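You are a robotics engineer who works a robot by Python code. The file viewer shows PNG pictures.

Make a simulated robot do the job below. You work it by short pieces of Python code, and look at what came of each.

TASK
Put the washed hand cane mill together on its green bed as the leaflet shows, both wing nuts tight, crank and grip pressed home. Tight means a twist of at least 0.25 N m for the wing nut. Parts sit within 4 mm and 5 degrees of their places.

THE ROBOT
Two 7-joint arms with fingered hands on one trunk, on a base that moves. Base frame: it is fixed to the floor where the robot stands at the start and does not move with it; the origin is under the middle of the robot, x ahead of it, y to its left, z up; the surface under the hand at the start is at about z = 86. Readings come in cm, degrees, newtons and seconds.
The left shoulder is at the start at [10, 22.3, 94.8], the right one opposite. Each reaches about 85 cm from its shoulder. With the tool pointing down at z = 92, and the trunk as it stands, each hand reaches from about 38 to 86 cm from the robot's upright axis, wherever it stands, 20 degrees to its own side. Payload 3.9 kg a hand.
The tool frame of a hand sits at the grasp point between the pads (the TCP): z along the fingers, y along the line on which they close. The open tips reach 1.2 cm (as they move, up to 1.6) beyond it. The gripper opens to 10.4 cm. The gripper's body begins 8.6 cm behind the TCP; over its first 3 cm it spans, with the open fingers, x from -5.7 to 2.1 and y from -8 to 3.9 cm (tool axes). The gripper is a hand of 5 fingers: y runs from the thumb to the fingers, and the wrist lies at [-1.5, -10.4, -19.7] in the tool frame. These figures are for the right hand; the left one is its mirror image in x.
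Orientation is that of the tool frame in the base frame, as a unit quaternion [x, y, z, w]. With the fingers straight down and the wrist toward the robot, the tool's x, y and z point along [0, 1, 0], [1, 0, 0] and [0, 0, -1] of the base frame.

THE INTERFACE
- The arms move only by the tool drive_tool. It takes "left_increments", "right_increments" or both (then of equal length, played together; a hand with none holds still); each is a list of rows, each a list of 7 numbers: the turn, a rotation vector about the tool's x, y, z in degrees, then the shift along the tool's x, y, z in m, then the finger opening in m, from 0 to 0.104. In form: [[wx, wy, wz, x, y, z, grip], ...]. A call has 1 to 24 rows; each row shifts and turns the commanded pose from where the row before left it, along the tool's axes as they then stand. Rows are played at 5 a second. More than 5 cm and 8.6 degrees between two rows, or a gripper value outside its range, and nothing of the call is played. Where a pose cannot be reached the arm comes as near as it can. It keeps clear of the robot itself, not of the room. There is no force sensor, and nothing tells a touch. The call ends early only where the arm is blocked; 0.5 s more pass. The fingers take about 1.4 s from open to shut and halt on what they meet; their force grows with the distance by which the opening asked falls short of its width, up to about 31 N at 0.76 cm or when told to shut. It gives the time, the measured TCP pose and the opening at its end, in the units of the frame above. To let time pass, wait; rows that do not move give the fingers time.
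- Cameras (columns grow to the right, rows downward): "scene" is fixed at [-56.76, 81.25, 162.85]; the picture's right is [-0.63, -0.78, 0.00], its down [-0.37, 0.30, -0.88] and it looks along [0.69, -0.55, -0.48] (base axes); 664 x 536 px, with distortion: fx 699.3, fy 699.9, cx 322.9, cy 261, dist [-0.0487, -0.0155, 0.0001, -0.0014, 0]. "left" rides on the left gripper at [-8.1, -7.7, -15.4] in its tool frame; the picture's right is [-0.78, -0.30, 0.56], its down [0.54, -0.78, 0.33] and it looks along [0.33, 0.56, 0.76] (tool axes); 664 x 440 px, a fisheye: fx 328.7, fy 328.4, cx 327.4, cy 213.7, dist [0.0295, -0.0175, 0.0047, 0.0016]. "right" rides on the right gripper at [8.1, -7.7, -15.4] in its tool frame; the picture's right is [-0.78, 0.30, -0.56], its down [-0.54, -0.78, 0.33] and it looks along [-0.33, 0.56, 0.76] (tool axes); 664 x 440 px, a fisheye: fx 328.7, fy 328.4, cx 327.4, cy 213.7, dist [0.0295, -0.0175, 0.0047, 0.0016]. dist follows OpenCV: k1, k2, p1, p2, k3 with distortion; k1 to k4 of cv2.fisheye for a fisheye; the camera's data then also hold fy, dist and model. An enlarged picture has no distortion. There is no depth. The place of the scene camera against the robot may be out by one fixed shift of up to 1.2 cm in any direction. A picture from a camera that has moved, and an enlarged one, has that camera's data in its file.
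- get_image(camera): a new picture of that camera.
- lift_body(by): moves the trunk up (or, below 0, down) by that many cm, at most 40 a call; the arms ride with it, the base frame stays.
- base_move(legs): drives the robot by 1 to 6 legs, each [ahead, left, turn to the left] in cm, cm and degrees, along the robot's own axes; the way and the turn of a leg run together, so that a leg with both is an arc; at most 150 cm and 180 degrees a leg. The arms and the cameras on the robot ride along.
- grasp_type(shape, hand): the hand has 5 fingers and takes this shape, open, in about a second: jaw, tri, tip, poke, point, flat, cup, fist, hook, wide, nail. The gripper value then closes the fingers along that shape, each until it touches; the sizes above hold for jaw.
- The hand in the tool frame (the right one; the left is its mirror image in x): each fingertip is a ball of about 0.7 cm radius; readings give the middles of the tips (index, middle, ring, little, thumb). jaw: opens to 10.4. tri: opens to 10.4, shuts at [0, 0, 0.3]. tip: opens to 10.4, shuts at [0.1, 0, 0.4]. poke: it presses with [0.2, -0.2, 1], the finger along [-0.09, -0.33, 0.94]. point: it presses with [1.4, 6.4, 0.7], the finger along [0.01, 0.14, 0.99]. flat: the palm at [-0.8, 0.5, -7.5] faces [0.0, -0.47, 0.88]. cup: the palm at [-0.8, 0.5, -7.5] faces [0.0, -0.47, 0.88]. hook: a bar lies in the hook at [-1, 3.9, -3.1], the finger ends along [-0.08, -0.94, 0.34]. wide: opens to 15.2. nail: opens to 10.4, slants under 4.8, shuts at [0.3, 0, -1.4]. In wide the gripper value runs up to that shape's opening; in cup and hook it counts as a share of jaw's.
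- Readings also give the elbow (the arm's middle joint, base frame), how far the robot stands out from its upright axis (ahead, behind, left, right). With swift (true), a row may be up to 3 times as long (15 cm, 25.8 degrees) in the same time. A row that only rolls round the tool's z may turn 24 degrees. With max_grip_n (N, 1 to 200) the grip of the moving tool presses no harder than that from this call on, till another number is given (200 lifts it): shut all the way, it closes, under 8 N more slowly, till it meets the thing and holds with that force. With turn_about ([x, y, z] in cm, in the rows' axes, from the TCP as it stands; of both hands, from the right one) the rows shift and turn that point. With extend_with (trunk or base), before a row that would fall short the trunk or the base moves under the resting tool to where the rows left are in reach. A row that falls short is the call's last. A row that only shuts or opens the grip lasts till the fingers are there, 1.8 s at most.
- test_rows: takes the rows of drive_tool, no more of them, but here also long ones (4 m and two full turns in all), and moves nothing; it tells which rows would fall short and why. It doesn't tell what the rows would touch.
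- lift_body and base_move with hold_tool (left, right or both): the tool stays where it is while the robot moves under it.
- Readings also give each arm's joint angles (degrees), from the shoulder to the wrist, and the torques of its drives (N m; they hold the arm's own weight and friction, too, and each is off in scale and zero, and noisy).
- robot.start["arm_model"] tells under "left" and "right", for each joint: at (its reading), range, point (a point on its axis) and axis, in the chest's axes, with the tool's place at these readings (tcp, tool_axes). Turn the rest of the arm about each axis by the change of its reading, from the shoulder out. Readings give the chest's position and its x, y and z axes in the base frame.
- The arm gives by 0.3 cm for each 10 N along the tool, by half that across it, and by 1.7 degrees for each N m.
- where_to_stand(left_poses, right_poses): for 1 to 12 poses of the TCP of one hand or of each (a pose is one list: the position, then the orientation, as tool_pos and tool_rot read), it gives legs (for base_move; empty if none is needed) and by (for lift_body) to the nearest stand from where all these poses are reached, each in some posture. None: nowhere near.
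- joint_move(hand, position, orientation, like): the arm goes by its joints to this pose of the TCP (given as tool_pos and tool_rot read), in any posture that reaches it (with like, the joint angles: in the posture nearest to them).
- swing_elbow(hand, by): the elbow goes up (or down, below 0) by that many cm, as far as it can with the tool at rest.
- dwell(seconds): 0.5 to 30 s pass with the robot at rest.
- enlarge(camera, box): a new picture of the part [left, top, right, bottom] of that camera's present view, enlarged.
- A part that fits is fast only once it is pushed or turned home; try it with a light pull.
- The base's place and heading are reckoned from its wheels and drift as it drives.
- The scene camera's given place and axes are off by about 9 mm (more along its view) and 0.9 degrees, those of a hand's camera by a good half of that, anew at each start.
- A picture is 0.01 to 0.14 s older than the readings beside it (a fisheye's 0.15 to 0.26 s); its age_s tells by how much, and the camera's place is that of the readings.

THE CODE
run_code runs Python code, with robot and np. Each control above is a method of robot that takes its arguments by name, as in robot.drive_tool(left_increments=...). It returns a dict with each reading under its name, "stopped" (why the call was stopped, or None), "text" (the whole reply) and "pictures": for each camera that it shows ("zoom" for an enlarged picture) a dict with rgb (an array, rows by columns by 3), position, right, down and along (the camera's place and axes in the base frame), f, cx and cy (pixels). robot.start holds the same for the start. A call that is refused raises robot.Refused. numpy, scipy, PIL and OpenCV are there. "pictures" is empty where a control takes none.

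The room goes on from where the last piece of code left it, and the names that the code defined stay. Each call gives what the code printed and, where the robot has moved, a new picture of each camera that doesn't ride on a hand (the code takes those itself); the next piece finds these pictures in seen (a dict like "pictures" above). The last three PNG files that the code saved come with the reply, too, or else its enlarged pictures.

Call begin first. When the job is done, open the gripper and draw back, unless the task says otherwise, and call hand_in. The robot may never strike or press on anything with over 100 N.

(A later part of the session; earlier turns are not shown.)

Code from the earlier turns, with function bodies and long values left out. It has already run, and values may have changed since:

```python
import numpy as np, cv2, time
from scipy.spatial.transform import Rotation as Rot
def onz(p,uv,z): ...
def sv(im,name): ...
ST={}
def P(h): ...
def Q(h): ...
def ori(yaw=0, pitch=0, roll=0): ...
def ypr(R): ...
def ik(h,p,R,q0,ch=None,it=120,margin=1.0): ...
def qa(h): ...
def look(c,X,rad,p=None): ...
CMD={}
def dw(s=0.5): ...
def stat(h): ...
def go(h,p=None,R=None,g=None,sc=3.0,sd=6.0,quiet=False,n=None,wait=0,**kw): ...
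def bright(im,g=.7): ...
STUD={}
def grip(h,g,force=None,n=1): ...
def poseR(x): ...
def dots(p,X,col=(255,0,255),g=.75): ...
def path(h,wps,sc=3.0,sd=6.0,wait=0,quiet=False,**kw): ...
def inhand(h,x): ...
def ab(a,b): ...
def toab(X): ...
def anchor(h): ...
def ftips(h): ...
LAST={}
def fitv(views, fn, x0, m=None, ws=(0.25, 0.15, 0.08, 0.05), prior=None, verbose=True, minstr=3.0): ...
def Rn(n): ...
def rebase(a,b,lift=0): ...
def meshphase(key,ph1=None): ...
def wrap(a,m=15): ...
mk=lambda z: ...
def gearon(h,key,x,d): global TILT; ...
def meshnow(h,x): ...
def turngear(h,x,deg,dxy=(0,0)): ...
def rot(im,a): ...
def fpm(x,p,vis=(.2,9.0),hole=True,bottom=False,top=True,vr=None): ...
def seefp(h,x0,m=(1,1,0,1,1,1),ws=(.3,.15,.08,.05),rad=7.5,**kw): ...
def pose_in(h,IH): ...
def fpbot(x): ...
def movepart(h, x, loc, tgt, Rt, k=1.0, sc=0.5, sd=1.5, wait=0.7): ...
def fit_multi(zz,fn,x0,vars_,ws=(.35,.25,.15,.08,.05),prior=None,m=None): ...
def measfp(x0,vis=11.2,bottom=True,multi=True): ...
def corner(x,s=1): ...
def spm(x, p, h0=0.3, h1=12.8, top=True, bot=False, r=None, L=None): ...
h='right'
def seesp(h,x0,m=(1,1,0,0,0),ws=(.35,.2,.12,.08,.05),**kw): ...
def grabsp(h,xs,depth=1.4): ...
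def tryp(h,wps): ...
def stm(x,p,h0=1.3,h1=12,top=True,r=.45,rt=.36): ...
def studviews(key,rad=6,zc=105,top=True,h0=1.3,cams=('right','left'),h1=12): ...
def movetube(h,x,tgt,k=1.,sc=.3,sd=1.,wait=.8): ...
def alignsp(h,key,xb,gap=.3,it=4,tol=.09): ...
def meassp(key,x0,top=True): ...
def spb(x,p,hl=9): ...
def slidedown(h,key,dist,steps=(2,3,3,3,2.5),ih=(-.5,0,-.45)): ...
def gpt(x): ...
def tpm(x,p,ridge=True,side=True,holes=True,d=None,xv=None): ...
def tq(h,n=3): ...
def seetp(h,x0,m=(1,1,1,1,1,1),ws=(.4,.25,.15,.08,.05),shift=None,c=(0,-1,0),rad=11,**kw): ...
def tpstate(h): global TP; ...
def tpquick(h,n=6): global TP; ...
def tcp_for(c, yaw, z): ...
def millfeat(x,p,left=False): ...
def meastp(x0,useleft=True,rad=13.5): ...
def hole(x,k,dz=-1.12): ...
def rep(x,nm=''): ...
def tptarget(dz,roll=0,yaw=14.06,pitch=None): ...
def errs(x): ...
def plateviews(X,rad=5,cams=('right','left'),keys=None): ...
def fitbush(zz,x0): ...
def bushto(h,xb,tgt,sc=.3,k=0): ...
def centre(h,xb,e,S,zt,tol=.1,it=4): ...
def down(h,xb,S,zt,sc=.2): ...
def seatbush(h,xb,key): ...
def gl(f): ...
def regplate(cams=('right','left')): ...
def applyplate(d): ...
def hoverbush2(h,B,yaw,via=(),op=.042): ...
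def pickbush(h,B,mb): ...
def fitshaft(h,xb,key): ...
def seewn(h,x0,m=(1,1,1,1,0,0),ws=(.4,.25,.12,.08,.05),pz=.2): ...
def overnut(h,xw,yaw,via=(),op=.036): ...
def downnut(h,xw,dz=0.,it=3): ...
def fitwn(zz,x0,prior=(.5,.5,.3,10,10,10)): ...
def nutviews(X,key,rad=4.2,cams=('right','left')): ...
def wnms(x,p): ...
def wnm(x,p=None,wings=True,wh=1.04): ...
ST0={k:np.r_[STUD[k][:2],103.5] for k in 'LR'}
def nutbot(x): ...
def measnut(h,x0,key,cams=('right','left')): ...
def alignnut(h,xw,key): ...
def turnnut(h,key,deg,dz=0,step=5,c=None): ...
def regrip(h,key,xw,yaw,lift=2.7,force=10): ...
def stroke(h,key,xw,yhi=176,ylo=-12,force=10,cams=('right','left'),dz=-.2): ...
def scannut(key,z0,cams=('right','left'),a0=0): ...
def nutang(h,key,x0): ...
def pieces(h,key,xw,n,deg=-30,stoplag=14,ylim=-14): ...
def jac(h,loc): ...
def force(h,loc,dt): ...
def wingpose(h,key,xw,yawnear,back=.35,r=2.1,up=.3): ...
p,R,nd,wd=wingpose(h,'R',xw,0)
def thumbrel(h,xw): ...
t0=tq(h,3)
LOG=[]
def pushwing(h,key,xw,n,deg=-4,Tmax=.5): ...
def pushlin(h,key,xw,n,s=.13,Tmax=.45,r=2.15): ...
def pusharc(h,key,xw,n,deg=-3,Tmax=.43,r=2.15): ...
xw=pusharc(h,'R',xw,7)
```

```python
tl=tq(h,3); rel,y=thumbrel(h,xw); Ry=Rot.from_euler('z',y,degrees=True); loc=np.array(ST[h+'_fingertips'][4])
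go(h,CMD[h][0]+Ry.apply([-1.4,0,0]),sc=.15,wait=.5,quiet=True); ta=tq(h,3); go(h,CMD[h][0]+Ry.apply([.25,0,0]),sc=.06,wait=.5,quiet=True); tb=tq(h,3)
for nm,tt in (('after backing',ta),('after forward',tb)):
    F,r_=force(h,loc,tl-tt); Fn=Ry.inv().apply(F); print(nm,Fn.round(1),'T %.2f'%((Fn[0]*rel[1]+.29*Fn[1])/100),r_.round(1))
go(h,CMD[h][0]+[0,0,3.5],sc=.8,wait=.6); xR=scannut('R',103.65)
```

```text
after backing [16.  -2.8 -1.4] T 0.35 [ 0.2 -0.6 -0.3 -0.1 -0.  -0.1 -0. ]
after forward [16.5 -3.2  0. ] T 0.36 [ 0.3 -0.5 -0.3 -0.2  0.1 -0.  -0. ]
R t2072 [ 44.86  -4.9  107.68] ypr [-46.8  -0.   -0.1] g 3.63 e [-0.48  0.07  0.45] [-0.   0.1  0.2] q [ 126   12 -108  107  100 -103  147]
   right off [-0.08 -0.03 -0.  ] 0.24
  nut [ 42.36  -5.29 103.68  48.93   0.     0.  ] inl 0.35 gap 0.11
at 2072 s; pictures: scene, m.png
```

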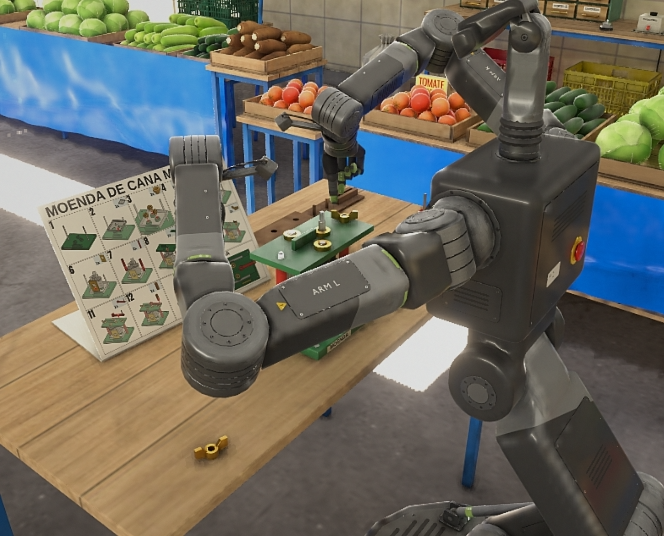

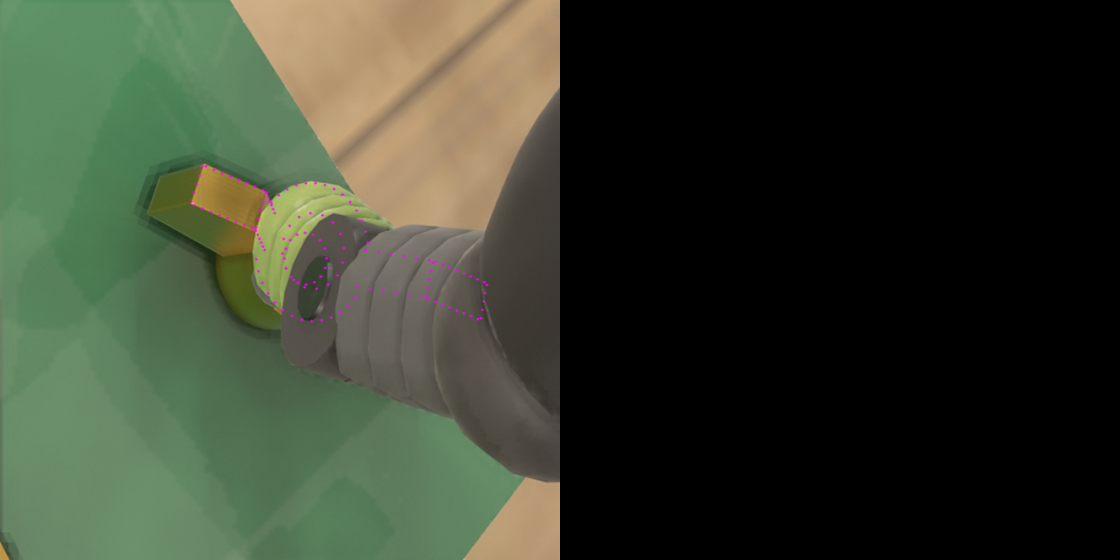

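```python
def towing(h,key,xw,yawnear,back=.5):
    global t0
    p,R,nd,wd=wingpose(h,key,xw,yawnear,back=back); y0=ypr(CMD[h][1])[0]; y1=yawnear+wrap360(ypr(R)[0]-yawnear); n=max(1,int(np.ceil(abs(y1-y0)/60)))
    path(h,[(np.r_[p[:2],max(CMD[h][0][2],107)],ori(y0+(y1-y0)*(i+1)/n)) for i in range(n)],sd=8,wait=.5)
    xw=nutang(h,key,xw-[0,0,0,8,0,0]); p,R,nd,wd=wingpose(h,key,xw,yawnear,back=back); go(h,CMD[h][0]+p-P(h),R,sc=.5,wait=.6)
    xw=nutang(h,key,xw-[0,0,0,8,0,0]); rel,y=thumbrel(h,xw); Ry=Rot.from_euler('z',y,degrees=True); print(xw,rel)
    go(h,CMD[h][0]+Ry.apply([-1.55-rel[0],(np.sign(rel[1])*2.15-rel[1])*.7,(.2-rel[2])*.8]),sc=.12,wait=.5,quiet=True); go(h,CMD[h][0]+Ry.apply([.2,0,0]),sc=.06,wait=.5,quiet=True)
    xw=nutang(h,key,xw-[0,0,0,8,0,0]); print(xw,thumbrel(h,xw)); t0=tq(h,3); return xw
def wrap360(a): return (a+180)%360-180
def pushlin(h,key,xw,n,s=.13,Tmax=.45,r=2.15):
    for i in range(n):
        rel,y=thumbrel(h,xw); Ry=Rot.from_euler('z',y,degrees=True)
        go(h,CMD[h][0]+Ry.apply([s,np.clip((np.sign(rel[1])*r-rel[1])*.3,-.06,.06),np.clip((.2-rel[2])*.3,-.04,.04)]),sc=.06,quiet=True); t=tq(h,2); xw=nutang(h,key,xw-[0,0,0,8,0,0]); rel,y=thumbrel(h,xw)
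        F,res_=force(h,np.array(ST[h+'_fingertips'][4]),t-t0); Fn=Rot.from_euler('z',y,degrees=True).inv().apply(F); Tq=(Fn[0]*rel[1]+.29*Fn[1])/100
        LOG.append((xw[3],Tq,Fn,None)); print('hand %.1f nut %.1f'%(ypr(Q(h))[0],xw[3]),'thumb',rel.round(2),'F',Fn.round(1),'T %.2f'%Tq,'lag',(P(h)-CMD[h][0]).round(2),ftips(h)[2],round(nutang.inl,2))
        if abs(Tq)>Tmax or np.linalg.norm(F)>32 or abs(rel[1])>2.7: break
    sv(dots(LAST['z'],wnm(xw)[0]),'m.png'); return xw
xw=towing(h,'R',xR,139); xw=pushlin(h,'R',xw,14,s=.16,Tmax=.43)
```

```text
R t2080 [ 39.96  -6.37 107.62] ypr [139.2   0.   -0.3] g 3.63 e [-0.3  -0.13  0.39] [ 0.2 -0.2  0.2] q [102  39 -86 105 131 -78 -60]
R t2083 [ 40.25  -5.95 104.44] ypr [137.   -0.2   0.2] g 3.63 e [-0.3  -0.04  0.5 ] [-0.3  0.   0.1] q [100  39 -89 106 129 -74 -59]
[ 42.41  -5.14 103.71  47.07   0.     0.  ] [-1.42  2.07  0.41]
[ 42.37  -5.17 103.72  46.98   0.     0.  ] (array([-1.33,  2.24,  0.28]), np.float64(136.9797997228642))
hand 137.0 nut 47.1 thumb [-1.29  2.13  0.15] F [-0.4  0.1  0.2] T -0.01 lag [-0.32 -0.12  0.45] [0.01, -2.45, 0.33] 0.42
hand 137.0 nut 47.1 thumb [-1.09  2.13  0.42] F [-0.2  0.3  0.1] T -0.00 lag [-0.34 -0.15  0.66] [-0.02, -2.56, 0.29] 0.42
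hand 137.0 nut 47.1 thumb [-0.94  2.16  0.16] F [0.1 0.1 0.4] T 0.00 lag [-0.39 -0.15  0.45] [-0.02, -2.56, 0.29] 0.42
hand 137.0 nut 47.1 thumb [-0.96  1.98  0.28] F [ 1.7 -0.2 -0.2] T 0.03 lag [-0.17 -0.11  0.52] [0.06, -2.65, 0.27] 0.38
hand 137.0 nut 46.8 thumb [-1.04  2.29  0.3 ] F [3.2 0.6 0.1] T 0.08 lag [-0.18 -0.31  0.58] [0.06, -2.65, 0.27] 0.35
hand 137.0 nut 46.8 thumb [-0.93  2.19  0.34] F [ 4.5  0.2 -0.6] T 0.10 lag [-0.03 -0.38  0.67] [0.06, -2.56, 0.28] 0.32
hand 137.0 nut 46.8 thumb [-0.99  2.27  0.16] F [ 6.6  0.4 -0.1] T 0.15 lag [-0.09 -0.53  0.56] [0.03, -2.7, 0.32] 0.38
hand 137.0 nut 46.6 thumb [-0.83  2.19  0.19] F [ 9.5  0.4 -3. ] T 0.21 lag [-0.01 -0.54  0.57] [0.01, -2.64, 0.32] 0.34
hand 137.0 nut 46.3 thumb [-0.8   2.18  0.16] F [11.4  1.  -1.1] T 0.25 lag [ 0.07 -0.63  0.56] [0.01, -2.64, 0.32] 0.4
hand 136.9 nut 46.4 thumb [-0.8   2.21  0.18] F [13.8  1.2 -1.6] T 0.31 lag [ 0.16 -0.77  0.57] [0.01, -2.64, 0.32] 0.33
hand 136.9 nut 46.3 thumb [-0.79  2.07  0.1 ] F [15.  -0.  -2.8] T 0.31 lag [ 0.24 -0.77  0.5 ] [0.01, -2.73, 0.35] 0.33
hand 136.8 nut 46.2 thumb [-0.86  2.12  0.01] F [17.8 -0.2 -1.7] T 0.38 lag [ 0.39 -0.92  0.38] [0.01, -2.73, 0.35] 0.36
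hand 136.8 nut 45.0 thumb [-0.63  2.07  0.11] F [18.4 -0.3 -2.1] T 0.38 lag [ 0.21 -0.9   0.42] [-0.13, -2.94, 0.35] 0.29
hand 136.8 nut 44.8 thumb [-0.71  2.25  0.22] F [18.7 -0.7 -2. ] T 0.42 lag [ 0.34 -0.98  0.4 ] [0.07, -3.02, 0.25] 0.3
at 2114 s; pictures: scene, m.png
```

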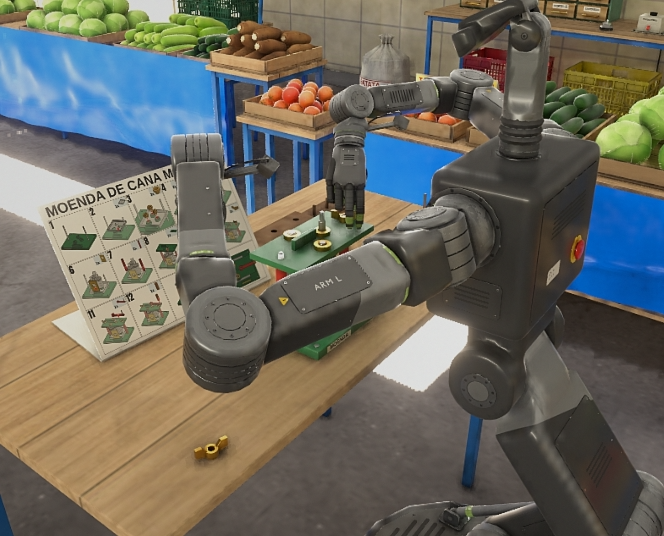

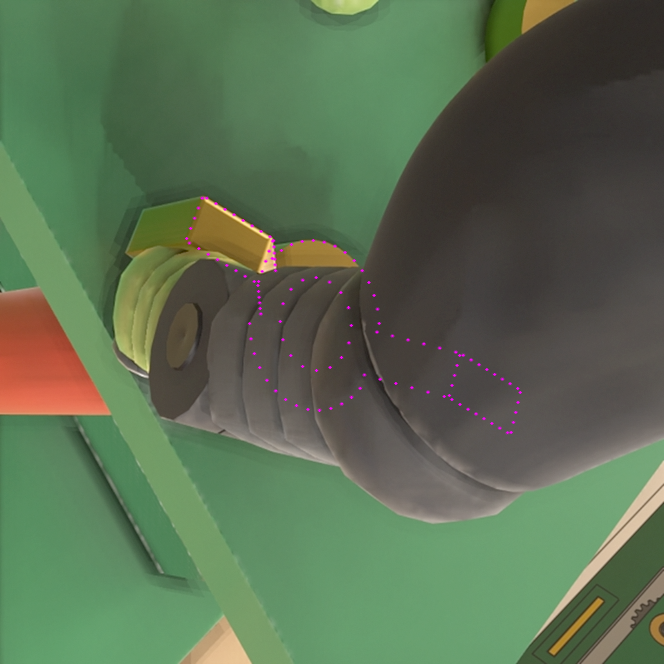

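```python
rel,y=thumbrel(h,xw); go(h,CMD[h][0]+Rot.from_euler('z',y,degrees=True).apply([-1.8,0,0]),sc=.25,wait=.5,quiet=True); go(h,CMD[h][0]+[0,0,6],sc=1,wait=.5)
path(h,[(np.r_[ab(42,-22),113],ori(90)),(np.r_[ab(46,-26),113],ori(45))],wait=.5); xR=scannut('R',103.65,cams=('right',))
rebase(-4,-2,0); dw(); d=regplate(); applyplate(d); dw(); anchor('left'); anchor('right'); dw(); d=regplate()
h='left'; WL=np.array([17.2,42.2,87.2]); 
path(h,[(np.r_[ab(34,38),104],ori(10))],wait=.6); z=look(h,WL,5); LAST['z']=z; sv(bright(z['rgb']),'m.png')
```

```text
R t2119 [ 39.66  -5.72 110.34] ypr [137.   -0.2   0.2] g 3.56 e [-0.46 -0.1   0.56] [-0.3  0.   0.1] q [104  38 -85 104 133 -78 -56]
R t2124 [ 50.68 -14.32 113.32] ypr [45.3 -0.1 -0.1] g 3.56 e [-0.25 -0.28  0.32] [-0.1 -0.1  0.3] q [ 124   57 -100  118   94  -65   32]
   right off [ 0.16 -0.11 -0.09] 0.44
  nut [ 42.29  -5.26 103.75  45.19   0.     0.  ] inl 0.85 gap 0.18
base [-3.22 -2.82 14.07] [49.2, 36.7, 61.2, 55.4]
right [ 0.09 -0.51  0.54 -0.01  0.    0.  ] 0.51
left [0.1  0.07 0.08 0.16 0.   0.  ] 0.58
L t2128 [ 28.67  34.05 109.08] ypr [-28.  -0.   0.] g 3.76 e [-0.08  0.07  0.04] [ 0.  0. -0.] q [ 72  75 -47 119  96 -76   2]
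R t2129 [ 42.73  -8.98 113.72] ypr [44.9  0.1 -0.2] g 3.56 e [-0.11 -0.03  0.1 ] [-0.1 -0.2 -0.1] q [120  58 -95 118  93 -67  32]
right [ 0.05 -0.33  0.57 -0.03  0.    0.  ] 0.53
left [0.02 0.22 0.08 0.01 0.   0.  ] 0.57
L t2132 [ 23.72  45.01 104.06] ypr [10.2  0.   0.2] g 3.76 e [-0.03 -0.11  0.06] [0.2 0.  0.2] q [ 59  98 -50 126  80 -61  30]
at 2132 s; pictures: scene, m.png
```

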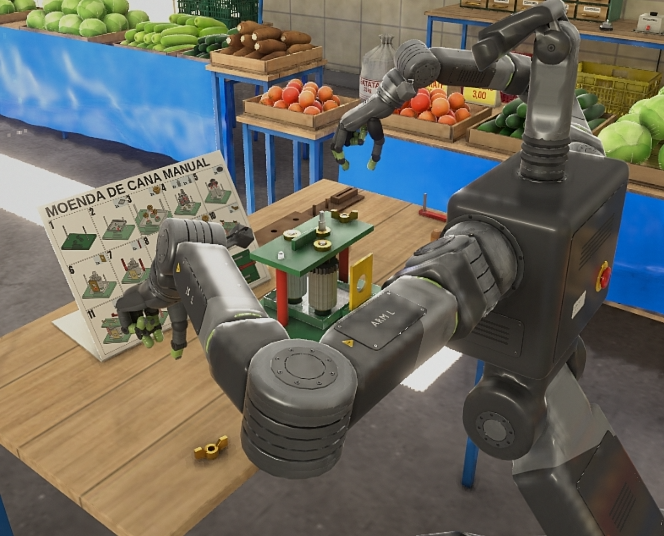

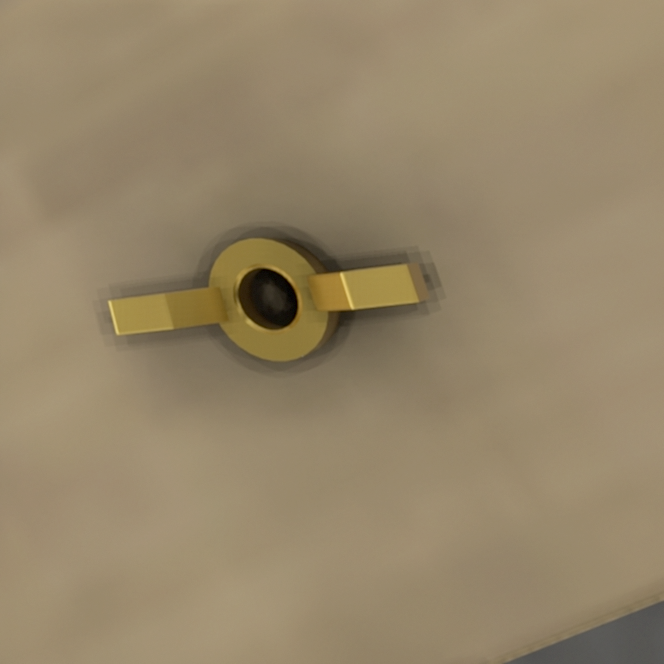

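```python
a=onz(z,(113,317),88.2); b=onz(z,(412,283),88.2); c=onz(z,(270,299),87.2); u=b-a
xw=fitwn([z],np.r_[c,np.degrees(np.arctan2(u[1],u[0]))%180,0,0],prior=(.5,.5,.2,8,1,1)); print(xw,fitwn.inl,toab(xw[:3]))
for y in (xw[3]-90,xw[3]-270):
    q0=qa(h)
    for yy in np.linspace(10,y,4): q0,e,m,el=ik(h,np.r_[xw[:2],87.2],ori(yy),q0,it=120)
    print('nut',round(y),q0.round(),round(e,2),round(m),toab(el).round(), tryp(h,[(np.r_[xw[:2],100],ori((10+y)/2)),(np.r_[xw[:2],98],ori(y)),(np.r_[xw[:2],87.2],ori(y))]))
for ys in ((0,30,60,80),(-30,-60,-90,-120,-150)):
    q0=np.array([75,50,-55,120,85,-80,20.])
    for y in ys:
        q0,e,m,el=ik(h,np.r_[STUD['L'][:2],104],ori(y),q0,it=120); print('stud',y,q0.round(),round(e,2),round(m),toab(el).round())
sv(dots(z,wnm(xw)[0]),'m.png')
```

```text
[17.09 42.61 87.28 87.11 -0.06  0.09] 0.6916666666666667 [26.93 37.19 87.28]
nut -3 [ 21. 106. -58. 128.  47. -18.  42.] 0.0 16 [ -3.  52. 126.] every row is in reach
nut -183 [-57. 135.  19. 104. -61.  77.  13.] 0.0 9 [ 19.  43. 129.] every row is in reach
stud 0 [100.  37. -89. 121.  63. -79.  73.] 0.0 23 [ 25.  39. 123.]
stud 30 [ 112.   26. -103.  118.   70.  -89.  108.] 0.0 26 [ 26.  33. 129.]
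stud 60 [ 120.   14. -112.  108.   86.  -94.  134.] 0.0 21 [ 27.  26. 134.]
stud 80 [ 123.    7. -117.   99.   99.  -97.  147.] 0.0 18 [ 26.  23. 135.]
stud -30 [ 87.  42. -76. 117.  73. -70.  32.] 0.0 27 [ 24.  41. 117.]
stud -60 [ 83.  41. -70. 106.  94. -69. -10.] 0.0 38 [ 24.  40. 116.]
stud -90 [ 83.  34. -69.  93. 110. -81. -46.] 0.0 34 [ 26.  37. 115.]
stud -120 [ 89.  26. -77.  79. 122. -95. -77.] 0.0 20 [ 28.  33. 118.]
stud -150 [  96.   17.  -89.   68.  128. -107. -106.] 0.0 8 [ 30.  28. 121.]
at 2132 s; pictures: scene, m.png
```

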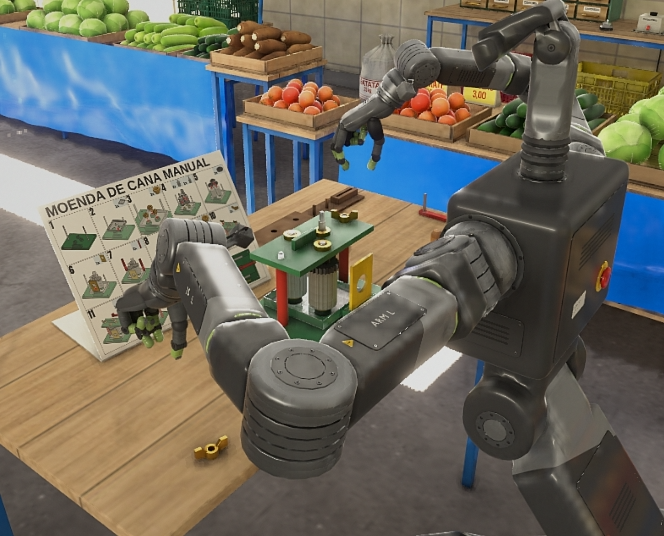

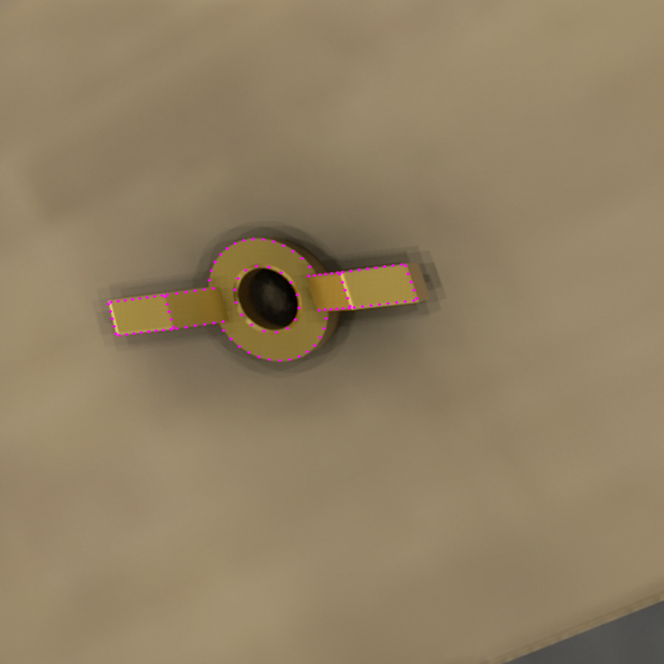

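```python
xw[4:]=0; xw=overnut(h,xw,-3); xw=downnut(h,xw,0.03); print(ftips(h)); stat(h)
sv(dots(LAST['z'],wnm(xw)[0]),'m.png')
```

```text
L t2135 [17.   42.36 90.96] ypr [-3.   0.1 -0.1] g 3.76 e [-0.09 -0.25 -0.04] [-0.1 -0.1  0. ] q [ 52 107 -77 132  68 -28  21]
({'L': [38.6, 35.8, 34.3], 'R': [56.4, 54.2, 50.8]}, 'elbow z 124')
  nut [17.1  42.72 87.36 86.79  0.    0.  ] 0.88 in hand [0.37 0.08 3.6 ]
L t2137 [17.32 42.82 88.97] ypr [-3.   0.1 -0.1] g 3.76 e [ 0.13 -0.15 -0.03] [-0.1 -0.1  0.2] q [ 52 105 -80 130  64 -26  23]
  nut [17.15 42.51 87.44 86.72  0.    0.  ] 0.88 in hand [-0.32 -0.16  1.53]
  nut [17.15 42.55 87.46 86.57  0.    0.  ] 0.77 in hand [-0.21  0.07  0.33]
  nut [17.06 42.49 87.43 86.61  0.    0.  ] 0.77 in hand [-0.08  0.    0.19]
  nut [17.14 42.7  87.38 86.32  0.    0.  ] 0.73 in hand [ 0.25 -0.23 -0.01]
  nut [17.18 42.63 87.46 86.64  0.    0.  ] 0.75 in hand [-0.18  0.2  -0.09]
[[-0.9, 2.5, 0.41], [0.78, 2.5, 0.21], [0.12, -2.6, 0.29]]
L t2143 [16.99 42.82 87.37] ypr [-3.   0.1 -0.1] g 3.76 e [ 0.02  0.09 -0.03] [-0.1 -0.1  0.2] q [ 51 104 -82 129  58 -24  27]
at 2143 s; pictures: scene, m.png
```

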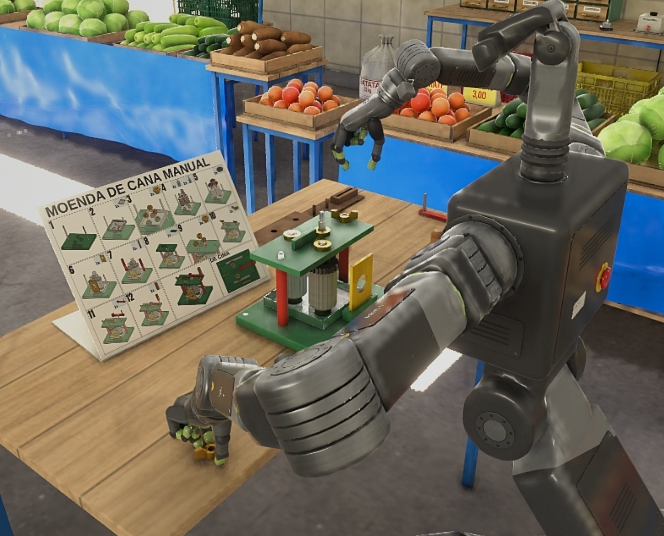

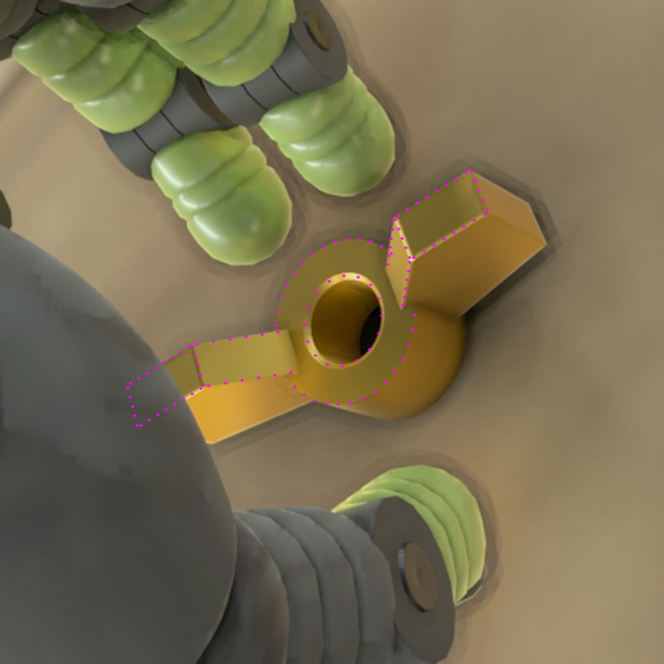

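```python
grip(h,.013,force=4); dw(); grip(h,.008,force=10); dw(); print(ST[h+'_grip_width'],ftips(h))
go(h,CMD[h][0]+[0,0,1.5],sc=.5,wait=.5); z=look(h,P(h),4); xw=fitwn([z],np.r_[P(h)+Q(h).apply([0,.2,0]),xw[3],0,0]); print(xw,fitwn.inl,inhand(h,xw)[0],ST[h+'_grip_width'],ftips(h))
IHw=(Q(h).inv().apply(xw[:3]-P(h)),Q(h).inv()*poseR(xw)); a=dots(z,wnm(xw)[0])
if fitwn.inl>.5 and abs(IHw[0][2])<.5:
    path('right',[(np.r_[ab(43,-13),112],ori(56))],wait=.5)
    R=ori(-25); c=np.r_[STUD['L'][:2],0]-R.apply(IHw[0])*[1,1,0]
    path(h,[(np.r_[CMD[h][0][:2]+[3,1],98],CMD[h][1]),(np.r_[ab(37,22),108.5],ori(-15)),(c+[0,0,108.5],R),(c+[0,0,106.3],R)],sc=1.8,wait=.7)
    xw,e=measnut(h,pose_in(h,IHw),'L')
else: sv(a,'m.png')
```

```text
1.51 [[-0.79, 1.53, 0.45], [0.86, 1.46, 0.32], [-0.04, -1.43, 0.36]]
L t2148 [17.11 42.86 89.09] ypr [-3.1  0.  -0.2] g 1.51 e [0.14 0.13 0.19] [-0.2  0.   0.1] q [ 51 106 -79 130  63 -26  23]
[17.13 42.58 89.11 78.5  -0.28 -1.02] 0.6583333333333333 [-0.28  0.04 -0.02] 1.51 [[-0.79, 1.53, 0.45], [0.86, 1.46, 0.32], [-0.04, -1.43, 0.36]]
R t2150 [ 44.79  -2.23 111.95] ypr [55.9  0.1  0. ] g 3.56 e [-0.08 -0.06 -0.05] [ 0.1 -0.  -0.1] q [115  47 -95 108  95 -62  22]
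L t2159 [ 37.39  14.17 106.42] ypr [-25.   -0.2  -0. ] g 1.47 e [-0.13 -0.26  0.12] [0.  0.2 0. ] q [ 80  38 -60 118  69 -84  35]
   right off [-0.03  0.1  -0.08] 0.31
   left off [0.13 0.09 0.05] 0.29
  nut ypr [55.3  1.   2. ] bottom rel [ 0.03 -0.17  1.39] inl 0.65 in hand [0.02 0.27 0.29] lag [-0.13 -0.26  0.12]
at 2159 s; pictures: scene, m.png
```

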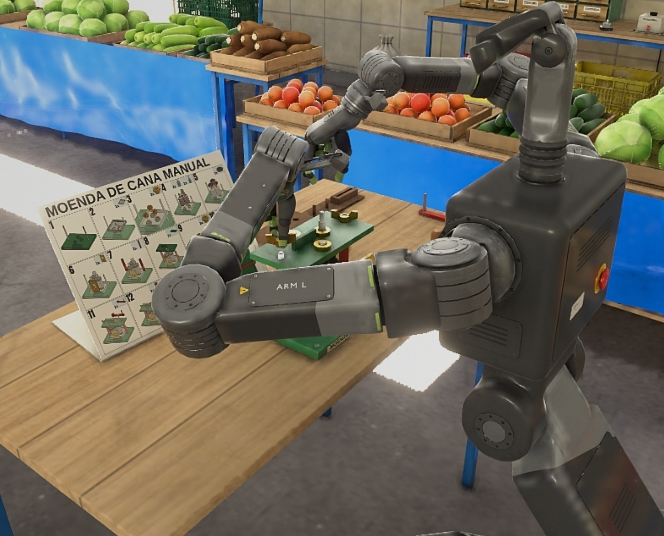

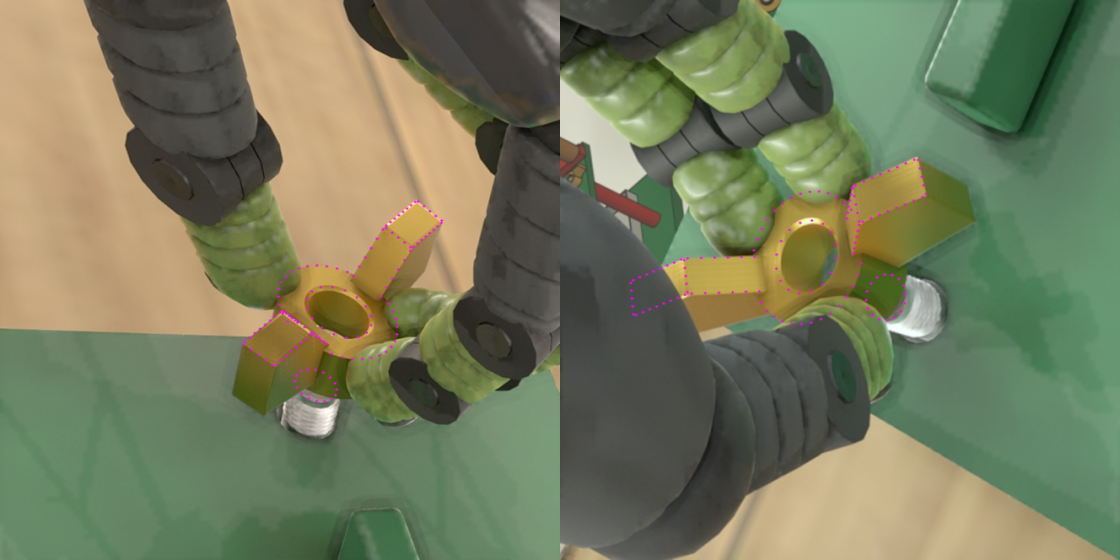

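```python
xw,e=alignnut(h,xw,'L'); t0=tq(h,2); lag0=(P(h)-CMD[h][0])[2]
for i in range(7):
    go(h,CMD[h][0]+np.r_[-.3*e[:2]*(e[2]>-.1),-.2],sc=.08,wait=.5,quiet=True); xw[2]-=.15; xw,e=measnut(h,xw,'L'); F,_=force(h,np.zeros(3),np.array(ST[h+'_joint torques'])-t0); print('    F',F.round(1),ftips(h))
    if F[2]<-3 or e[2]<-.8: break
```

```text
right off [-0.03  0.1  -0.08] 0.3
   left off [ 0.03  0.06 -0.  ] 0.3
  nut ypr [58.4 -0.6 -0.5] bottom rel [0.14 0.06 0.34] inl 0.62 in hand [-0.21  0.26  0.18] lag [-0.01 -0.03 -0.05]
   right off [-0.03  0.1  -0.08] 0.3
   left off [-0.02  0.14  0.05] 0.32
  nut ypr [56.3 -2.   0.2] bottom rel [0.16 0.11 0.23] inl 0.65 in hand [-0.16  0.1   0.16] lag [ 0.17 -0.01 -0.  ]
   right off [-0.03  0.1  -0.08] 0.31
   left off [0.05 0.14 0.02] 0.3
  nut ypr [56.4 -1.8  0.2] bottom rel [-0.05  0.05  0.23] inl 0.66 in hand [-0.18  0.23  0.22] lag [0.03 0.09 0.03]
   right off [-0.03  0.09 -0.08] 0.28
   left off [-0.02  0.19  0.05] 0.32
  nut ypr [54.   0.2  0. ] bottom rel [-0.09 -0.08 -0.03] inl 0.7 in hand [-0.04  0.09  0.21] lag [-0.   -0.13  0.  ]
    F [-0.4  0.4  0.1] [[-0.86, 1.4, 0.44], [0.81, 1.38, 0.42], [0.05, -1.43, 0.34]]
   right off [-0.03  0.11 -0.08] 0.3
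   left off [0.04 0.15 0.04] 0.3
  nut ypr [56.5 -1.4 -0.8] bottom rel [-0.05 -0.02 -0.17] inl 0.66 in hand [0.   0.18 0.26] lag [-0.06 -0.15  0.09]
    F [-1.2  0.1  0.3] [[-0.86, 1.4, 0.44], [0.74, 1.48, 0.28], [-0.15, -1.43, 0.37]]
   right off [-0.03  0.1  -0.08] 0.3
   left off [ 0.07  0.09 -0.01] 0.28
  nut ypr [55.4 -0.2 -0.7] bottom rel [ 0.03  0.23 -0.54] inl 0.52 in hand [0.19 0.27 0.38] lag [-0.11 -0.07 -0.01]
    F [-3.4  0.5 -0.1] [[-0.86, 1.4, 0.44], [0.76, 1.32, 0.42], [-0.16, -1.32, 0.21]]
   right off [-0.03  0.1  -0.09] 0.26
   left off [-0.01  0.07 -0.01] 0.28
  nut ypr [55.2  0.7 -0.8] bottom rel [ 0.1   0.24 -0.7 ] inl 0.5 in hand [0.14 0.13 0.42] lag [ 0.03 -0.08  0.08]
    F [-2.4 -0.3 -2. ] [[-0.86, 1.4, 0.44], [0.76, 1.32, 0.42], [-0.2, -1.36, 0.28]]
   right off [-0.04  0.1  -0.09] 0.29
   left off [-0.01  0.16  0.01] 0.31
  nut ypr [55.1 -0.1  0.3] bottom rel [-0.01  0.02 -0.46] inl 0.65 in hand [-0.17  0.16  0.04] lag [0.05 0.06 0.16]
    F [-1.1 -0.3 -5.6] [[-0.86, 1.4, 0.44], [0.83, 1.45, 0.34], [-0.2, -1.36, 0.28]]
at 2172 s; pictures: scene, m.png
```

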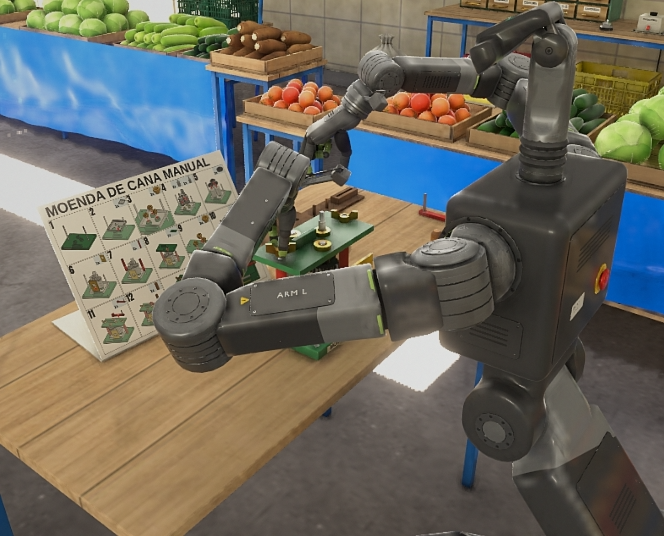

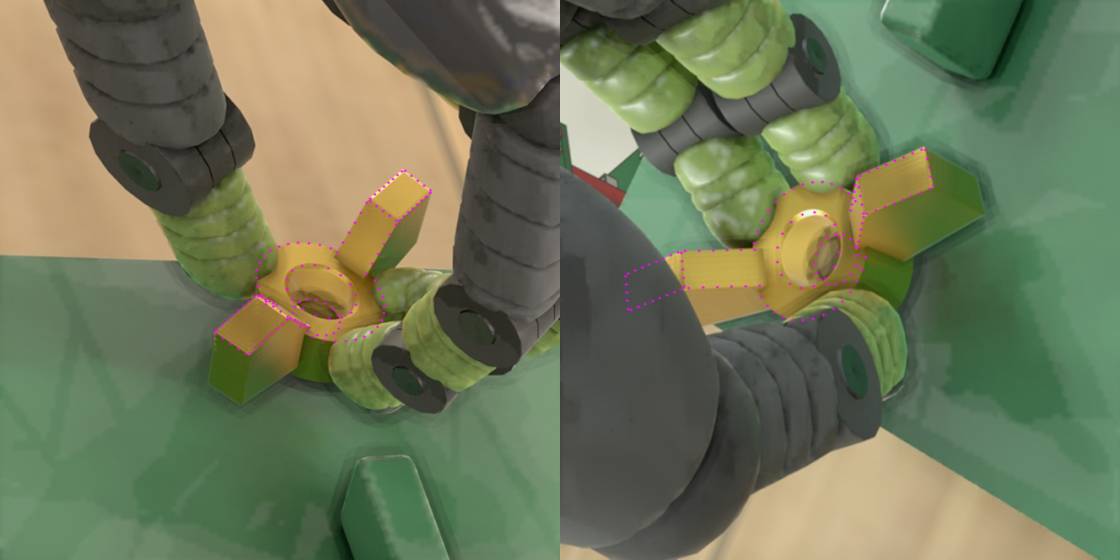

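```python
path('right',[(np.r_[ab(46,-28),113],ori(50))],wait=.5)
go(h,CMD[h][0]+[0,0,.1],sc=.08,wait=.5,quiet=True)
turnnut(h,'L',-100,dz=-.05,step=5); x0=xw.copy(); x0[3]-=100; x0[4:]=0; x0[:3]+=LAST['oleft']; xw=nutang(h,'L',x0); print(xw,nutang.inl,ftips(h)); stat(h)
def stroke2(h,key,xw,yhi=62,ylo=-127,force=10,dz=-.1):
    xw=xw.copy(); xw[4:]=0; y=yhi-((yhi-(xw[3]+90))%180)
    if yhi-y>168: y=yhi
    xw=regrip(h,key,xw,y,force=force); xw=nutang(h,key,xw-[0,0,0,8,0,0]); c=xw[:3]+(CMD[h][0]-P(h)); deg=ylo-y; a0=xw[3]; z0=xw[2]
    turnnut(h,key,deg,dz=dz*abs(deg)/180,step=7,c=c); xw[3]+=deg-8; xw[2]-=.07; xw=nutang(h,key,xw); lag=(xw[3]-a0)-deg
    print('== stroke',round(deg),'lag',round(lag,1),'z',round(xw[2],2),round(nutang.inl,2),'in hand',Q(h).inv().apply(xw[:3]-P(h)).round(2),(P(h)-CMD[h][0]).round(2),ftips(h)); sv(dots(LAST['z'],wnm(xw)[0]),'m.png'); return xw,lag
tot=100
for i in range(2):
    a=xw[3]; xw,lag=stroke2(h,'L',xw); tot+=a-xw[3]; print('total',tot)
    if abs(lag)>18: break
```

```text
R t2174 [ 51.51 -16.26 112.65] ypr [49.9  0.3 -0. ] g 3.56 e [ 0.08 -0.27 -0.35] [ 0.2 -0.2 -0.1] q [115  62 -95  99 102 -66   2]
[ 37.52  14.11 104.32 -41.41   0.     0.  ] 0.6333333333333333 [[-0.88, 1.3, 0.29], [0.78, 1.29, 0.29], [-0.14, -1.4, 0.22]]
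L t2180 [ 37.58  14.37 104.34] ypr [-125.     1.7    0.2] g 1.51 e [-0.01  0.05  0.16] [ 0.1  0.3 -0. ] q [  81   22  -62   77  114 -106  -77]
  nut [ 37.36  14.21 104.42 -41.55   0.     0.  ] 0.92 in hand [0.2  0.02 2.54]
  nut [ 37.31  14.35 104.28 -41.61   0.     0.  ] 0.78 in hand [0.04 0.29 0.03]
  grip 1.53 [[-0.91, 1.51, 0.38], [0.85, 1.59, 0.4], [-0.12, -1.31, 0.24]]
== stroke -176 lag 17.5 z 104.26 0.63 in hand [0.08 0.14 0.13] [-0.04 -0.1   0.13] [[-0.91, 1.39, 0.34], [0.83, 1.4, 0.3], [-0.09, -1.36, 0.21]]
total 258.34512446394433
  nut [  37.42   14.32  104.22 -200.05    0.      0.  ] 0.88 in hand [0.29 0.16 2.92]
  nut [  37.59   14.25  104.21 -200.18    0.      0.  ] 0.77 in hand [-0.11  0.16  0.02]
  grip 1.75 [[-0.78, 1.62, 0.4], [0.91, 1.56, 0.38], [-0.01, -1.29, 0.19]]
== stroke -189 lag 12.7 z 104.15 0.7 in hand [-0.17  0.11  0.06] [ 0.15 -0.01  0.25] [[-0.95, 1.59, 0.43], [0.92, 1.41, 0.4], [0.03, -1.43, 0.22]]
total 435.19609162212555
at 2224 s; pictures: scene, m.png
```

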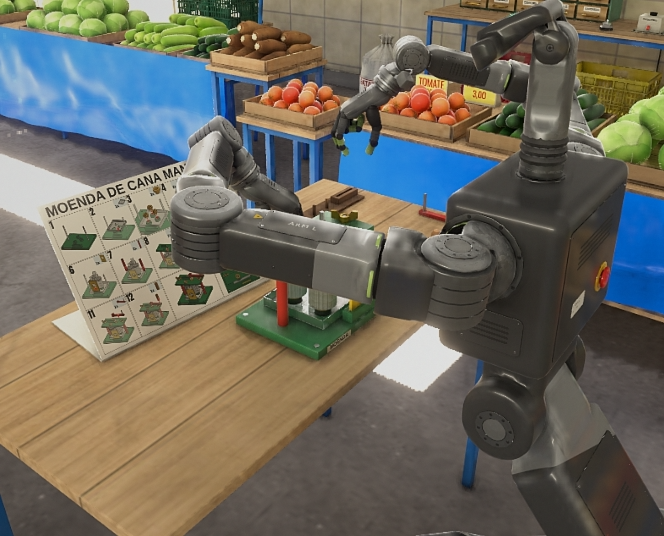

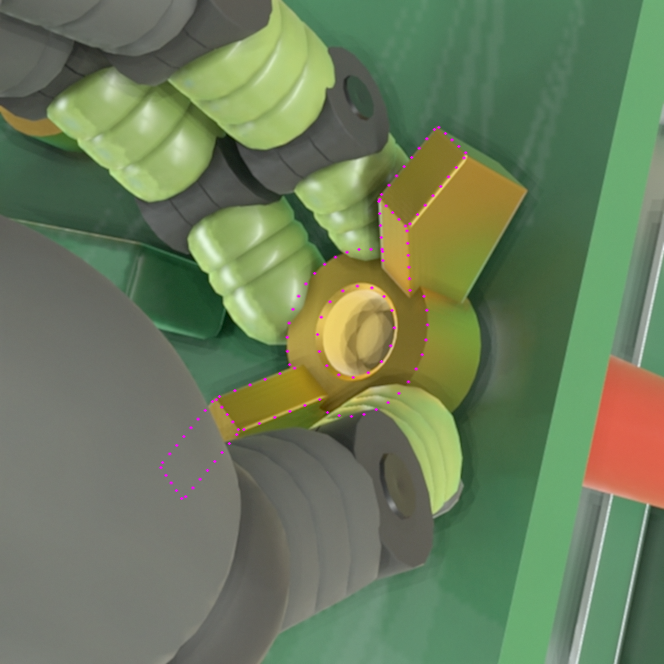

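```python
for i in range(5):
    a=xw[3]; xw,lag=stroke2(h,'L',xw,yhi=66); tot+=a-xw[3]; print('total',tot)
    if abs(lag)>22 or nutang.inl<.45 or tot>1300: break
```

```text
nut [  37.4    14.12  104.07 -376.42    0.      0.  ] 0.86 in hand [0.3  0.2  2.94]
  nut [  37.36   14.23  104.14 -376.42    0.      0.  ] 0.71 in hand [ 0.24 -0.03 -0.14]
  nut [  37.48   14.23  104.26 -376.48    0.      0.  ] 0.72 in hand [-0.31  0.2  -0.17]
  grip 1.65 [[-0.86, 1.67, 0.37], [0.78, 1.58, 0.26], [-0.04, -1.29, 0.22]]
== stroke -193 lag 21.0 z 104.14 0.72 in hand [-0.36  0.12 -0.11] [0.19 0.03 0.28] [[-0.84, 1.62, 0.37], [0.94, 1.14, 0.32], [0.11, -1.29, 0.26]]
total 607.1252761787437
  nut [  37.45   14.34  104.23 -548.62    0.      0.  ] 0.84 in hand [-0.07 -0.33  2.65]
  nut [  37.41   14.33  104.16 -548.6     0.      0.  ] 0.78 in hand [-0.13  0.31  0.62]
  nut [  37.54   14.4   104.11 -548.43    0.      0.  ] 0.79 in hand [0.11 0.31 0.58]
  grip 2.33 [[-0.94, 1.62, 0.28], [0.91, 1.71, 0.24], [-0.05, -1.72, 0.18]]
== stroke -28 lag 23.0 z 104.11 0.65 in hand [-0.   -0.05 -0.32] [ 0.25 -0.18  0.4 ] [[-0.78, 1.41, 0.45], [0.93, 1.33, 0.26], [-0.24, -1.52, 0.22]]
total 612.4636364640522
at 2273 s; pictures: scene, m.png
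```

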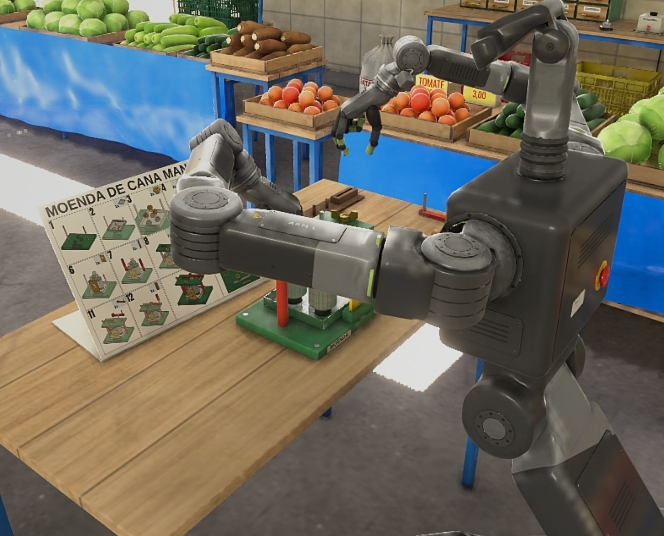

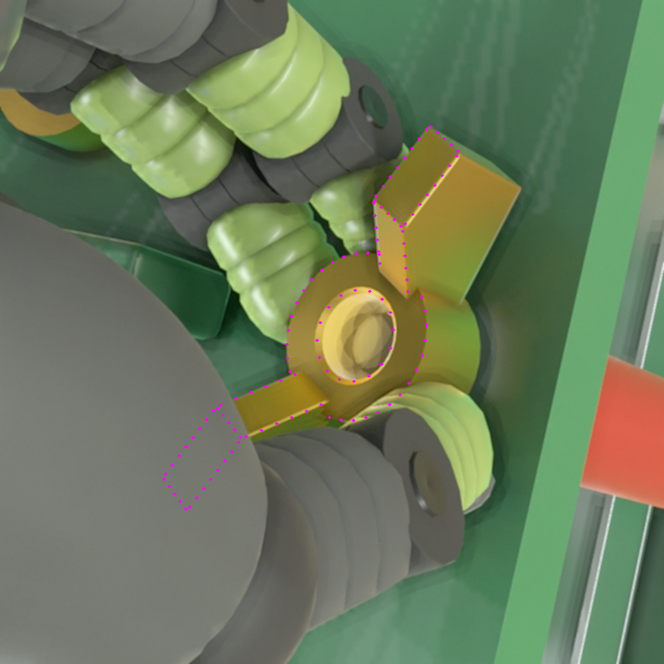

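```python
def stroke2(h,key,xw,ymid=65,ylo=-127,force=12,dz=-.1):
    xw=xw.copy(); xw[4:]=0; y=float(np.clip(ymid+((xw[3]+90-ymid+90)%180-90),35,80))
    xw=regrip(h,key,xw,y,force=force); xw=nutang(h,key,xw-[0,0,0,8,0,0]); c=xw[:3]+(CMD[h][0]-P(h)); deg=ylo-y; a0=xw[3]; z0=xw[2]
    turnnut(h,key,deg,dz=dz*abs(deg)/180,step=7,c=c); xw[3]+=deg; xw[2]-=.07; xw=nutang(h,key,xw); lag=(xw[3]-a0)-deg
    print('== stroke',round(deg),'lag',round(lag,1),'z',round(xw[2],2),round(nutang.inl,2),'in hand',Q(h).inv().apply(xw[:3]-P(h)).round(2),(P(h)-CMD[h][0]).round(2),ftips(h)); sv(dots(LAST['z'],wnm(xw)[0]),'m.png'); return xw,lag
for i in range(4):
    a=xw[3]; xw,lag=stroke2(h,'L',xw); tot+=a-xw[3]; print('total',tot)
    if abs(lag)>32 or nutang.inl<.45 or tot>1250: break
```

```text
nut [  37.4    14.21  104.16 -553.92    0.      0.  ] 0.92 in hand [0.31 0.2  2.64]
  nut [  37.38   14.15  104.01 -553.88    0.      0.  ] 0.75 in hand [ 0.01 -0.06 -0.09]
  nut [  37.32   14.31  104.17 -553.78    0.      0.  ] 0.78 in hand [ 0.01  0.35 -0.02]
  grip 1.81 [[-0.78, 1.72, 0.4], [0.93, 1.48, 0.45], [-0.01, -1.34, 0.2]]
== stroke -203 lag 16.6 z 104.12 0.68 in hand [ 0.09  0.14 -0.09] [ 0.34 -0.25  0.6 ] [[-0.86, 1.32, 0.3], [0.87, 1.32, 0.33], [-0.04, -1.38, 0.2]]
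total 798.9245521342455
  nut [  37.47   14.19  103.99 -740.62    0.      0.  ] 0.87 in hand [0.23 0.13 2.76]
  nut [  37.44   14.17  104.04 -740.63    0.      0.  ] 0.71 in hand [ 0.03 -0.01 -0.08]
  nut [  37.29   14.16  103.96 -740.8     0.      0.  ] 0.71 in hand [0.15 0.2  0.12]
  grip 1.81 [[-0.91, 1.57, 0.32], [0.82, 1.63, 0.41], [-0.11, -1.25, 0.21]]
== stroke -197 lag 20.5 z 103.86 0.33 in hand [0.37 0.13 0.18] [ 0.36 -0.09  0.69] [[-0.79, 1.23, 0.21], [0.91, 1.45, 0.25], [-0.05, -1.45, 0.21]]
total 975.5646982463456
at 2322 s; pictures: scene, m.png
```

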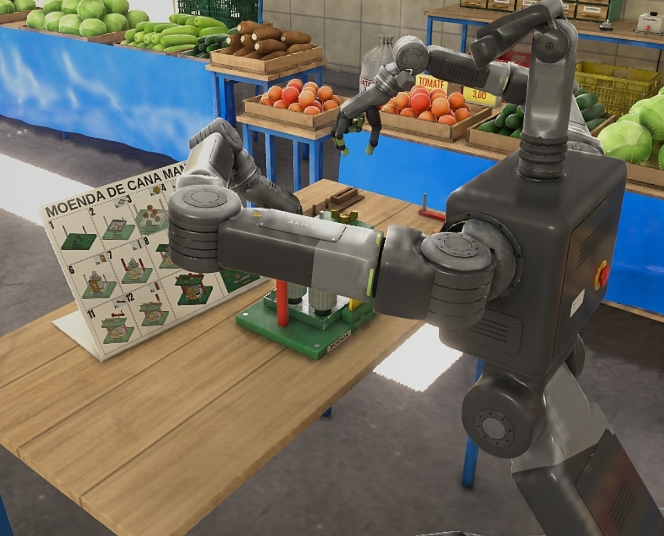

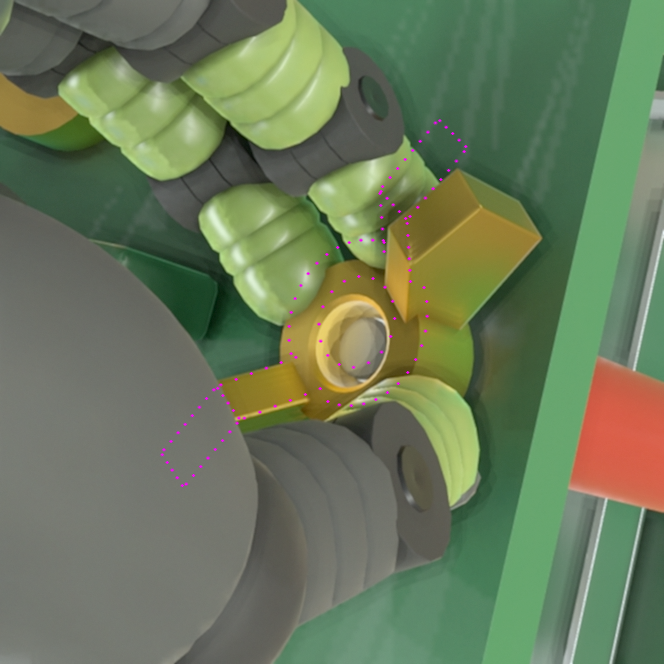

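```python
def nutang(h,key,x0,good=.6):
    z=look(h,np.r_[ST0[key][:2],x0[2]+.2],4); LAST['z']=z; best=None
    for dxy in ((0,0),(.25,0),(-.25,0),(0,.25),(0,-.25)):
        for da in (8,0,16,24,-8,32):
            x=fitv([z],wnm,x0+[*dxy,0,da,0,0],(1,1,1,1,0,0),ws=(.35,.2,.1,.06,.04),prior=[.3,.3,.1,8,1,1],verbose=False)
            if best is None or fitv.inl>best[0]: best=(fitv.inl,x)
        if best[0]>good: break
    nutang.inl=best[0]; return best[1]
a=xw[3]; xw[3]-=18; xw=nutang(h,'L',xw); tot+=a-xw[3]; print(xw,nutang.inl,tot)
for i in range(2):
    a=xw[3]; xw,lag=stroke2(h,'L',xw,dz=-.25); tot+=a-xw[3]; print('total',tot)
    if abs(lag)>32 or nutang.inl<.45 or tot>1250: break
```

```text
[  37.66   14.36  103.91 -928.77    0.      0.  ] 0.5583333333333333 987.3595917141297
  nut [  37.33   14.24  103.97 -928.7     0.      0.  ] 0.86 in hand [0.56 0.08 2.93]
  nut [  37.32   14.22  103.9  -928.88    0.      0.  ] 0.77 in hand [ 0.06  0.16 -0.12]
  grip 1.62 [[-0.92, 1.42, 0.33], [0.87, 1.45, 0.31], [0.0, -1.36, 0.19]]
== stroke -188 lag 13.6 z 103.95 0.64 in hand [ 0.37  0.01 -0.37] [ 0.49 -0.3   0.7 ] [[-0.87, 1.15, 0.32], [0.91, 1.24, 0.35], [0.01, -1.52, 0.2]]
total 1161.7767256796578
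  nut [   37.39    14.13   103.86 -1103.11     0.       0.  ] 0.85 in hand [0.32 0.12 2.27]
  nut [   37.42    14.26   103.94 -1103.21     0.       0.  ] 0.73 in hand [0.11 0.1  0.03]
  grip 1.53 [[-0.91, 1.31, 0.38], [0.77, 1.52, 0.38], [0.02, -1.41, 0.2]]
== stroke -194 lag 14.5 z 103.86 0.64 in hand [ 0.3  -0.24 -0.03] [ 0.15 -0.11  0.76] [[-0.87, 1.1, 0.33], [1.01, 1.3, 0.26], [0.02, -1.45, 0.28]]
total 1341.2618798502608
at 2367 s; pictures: scene, m.png
```

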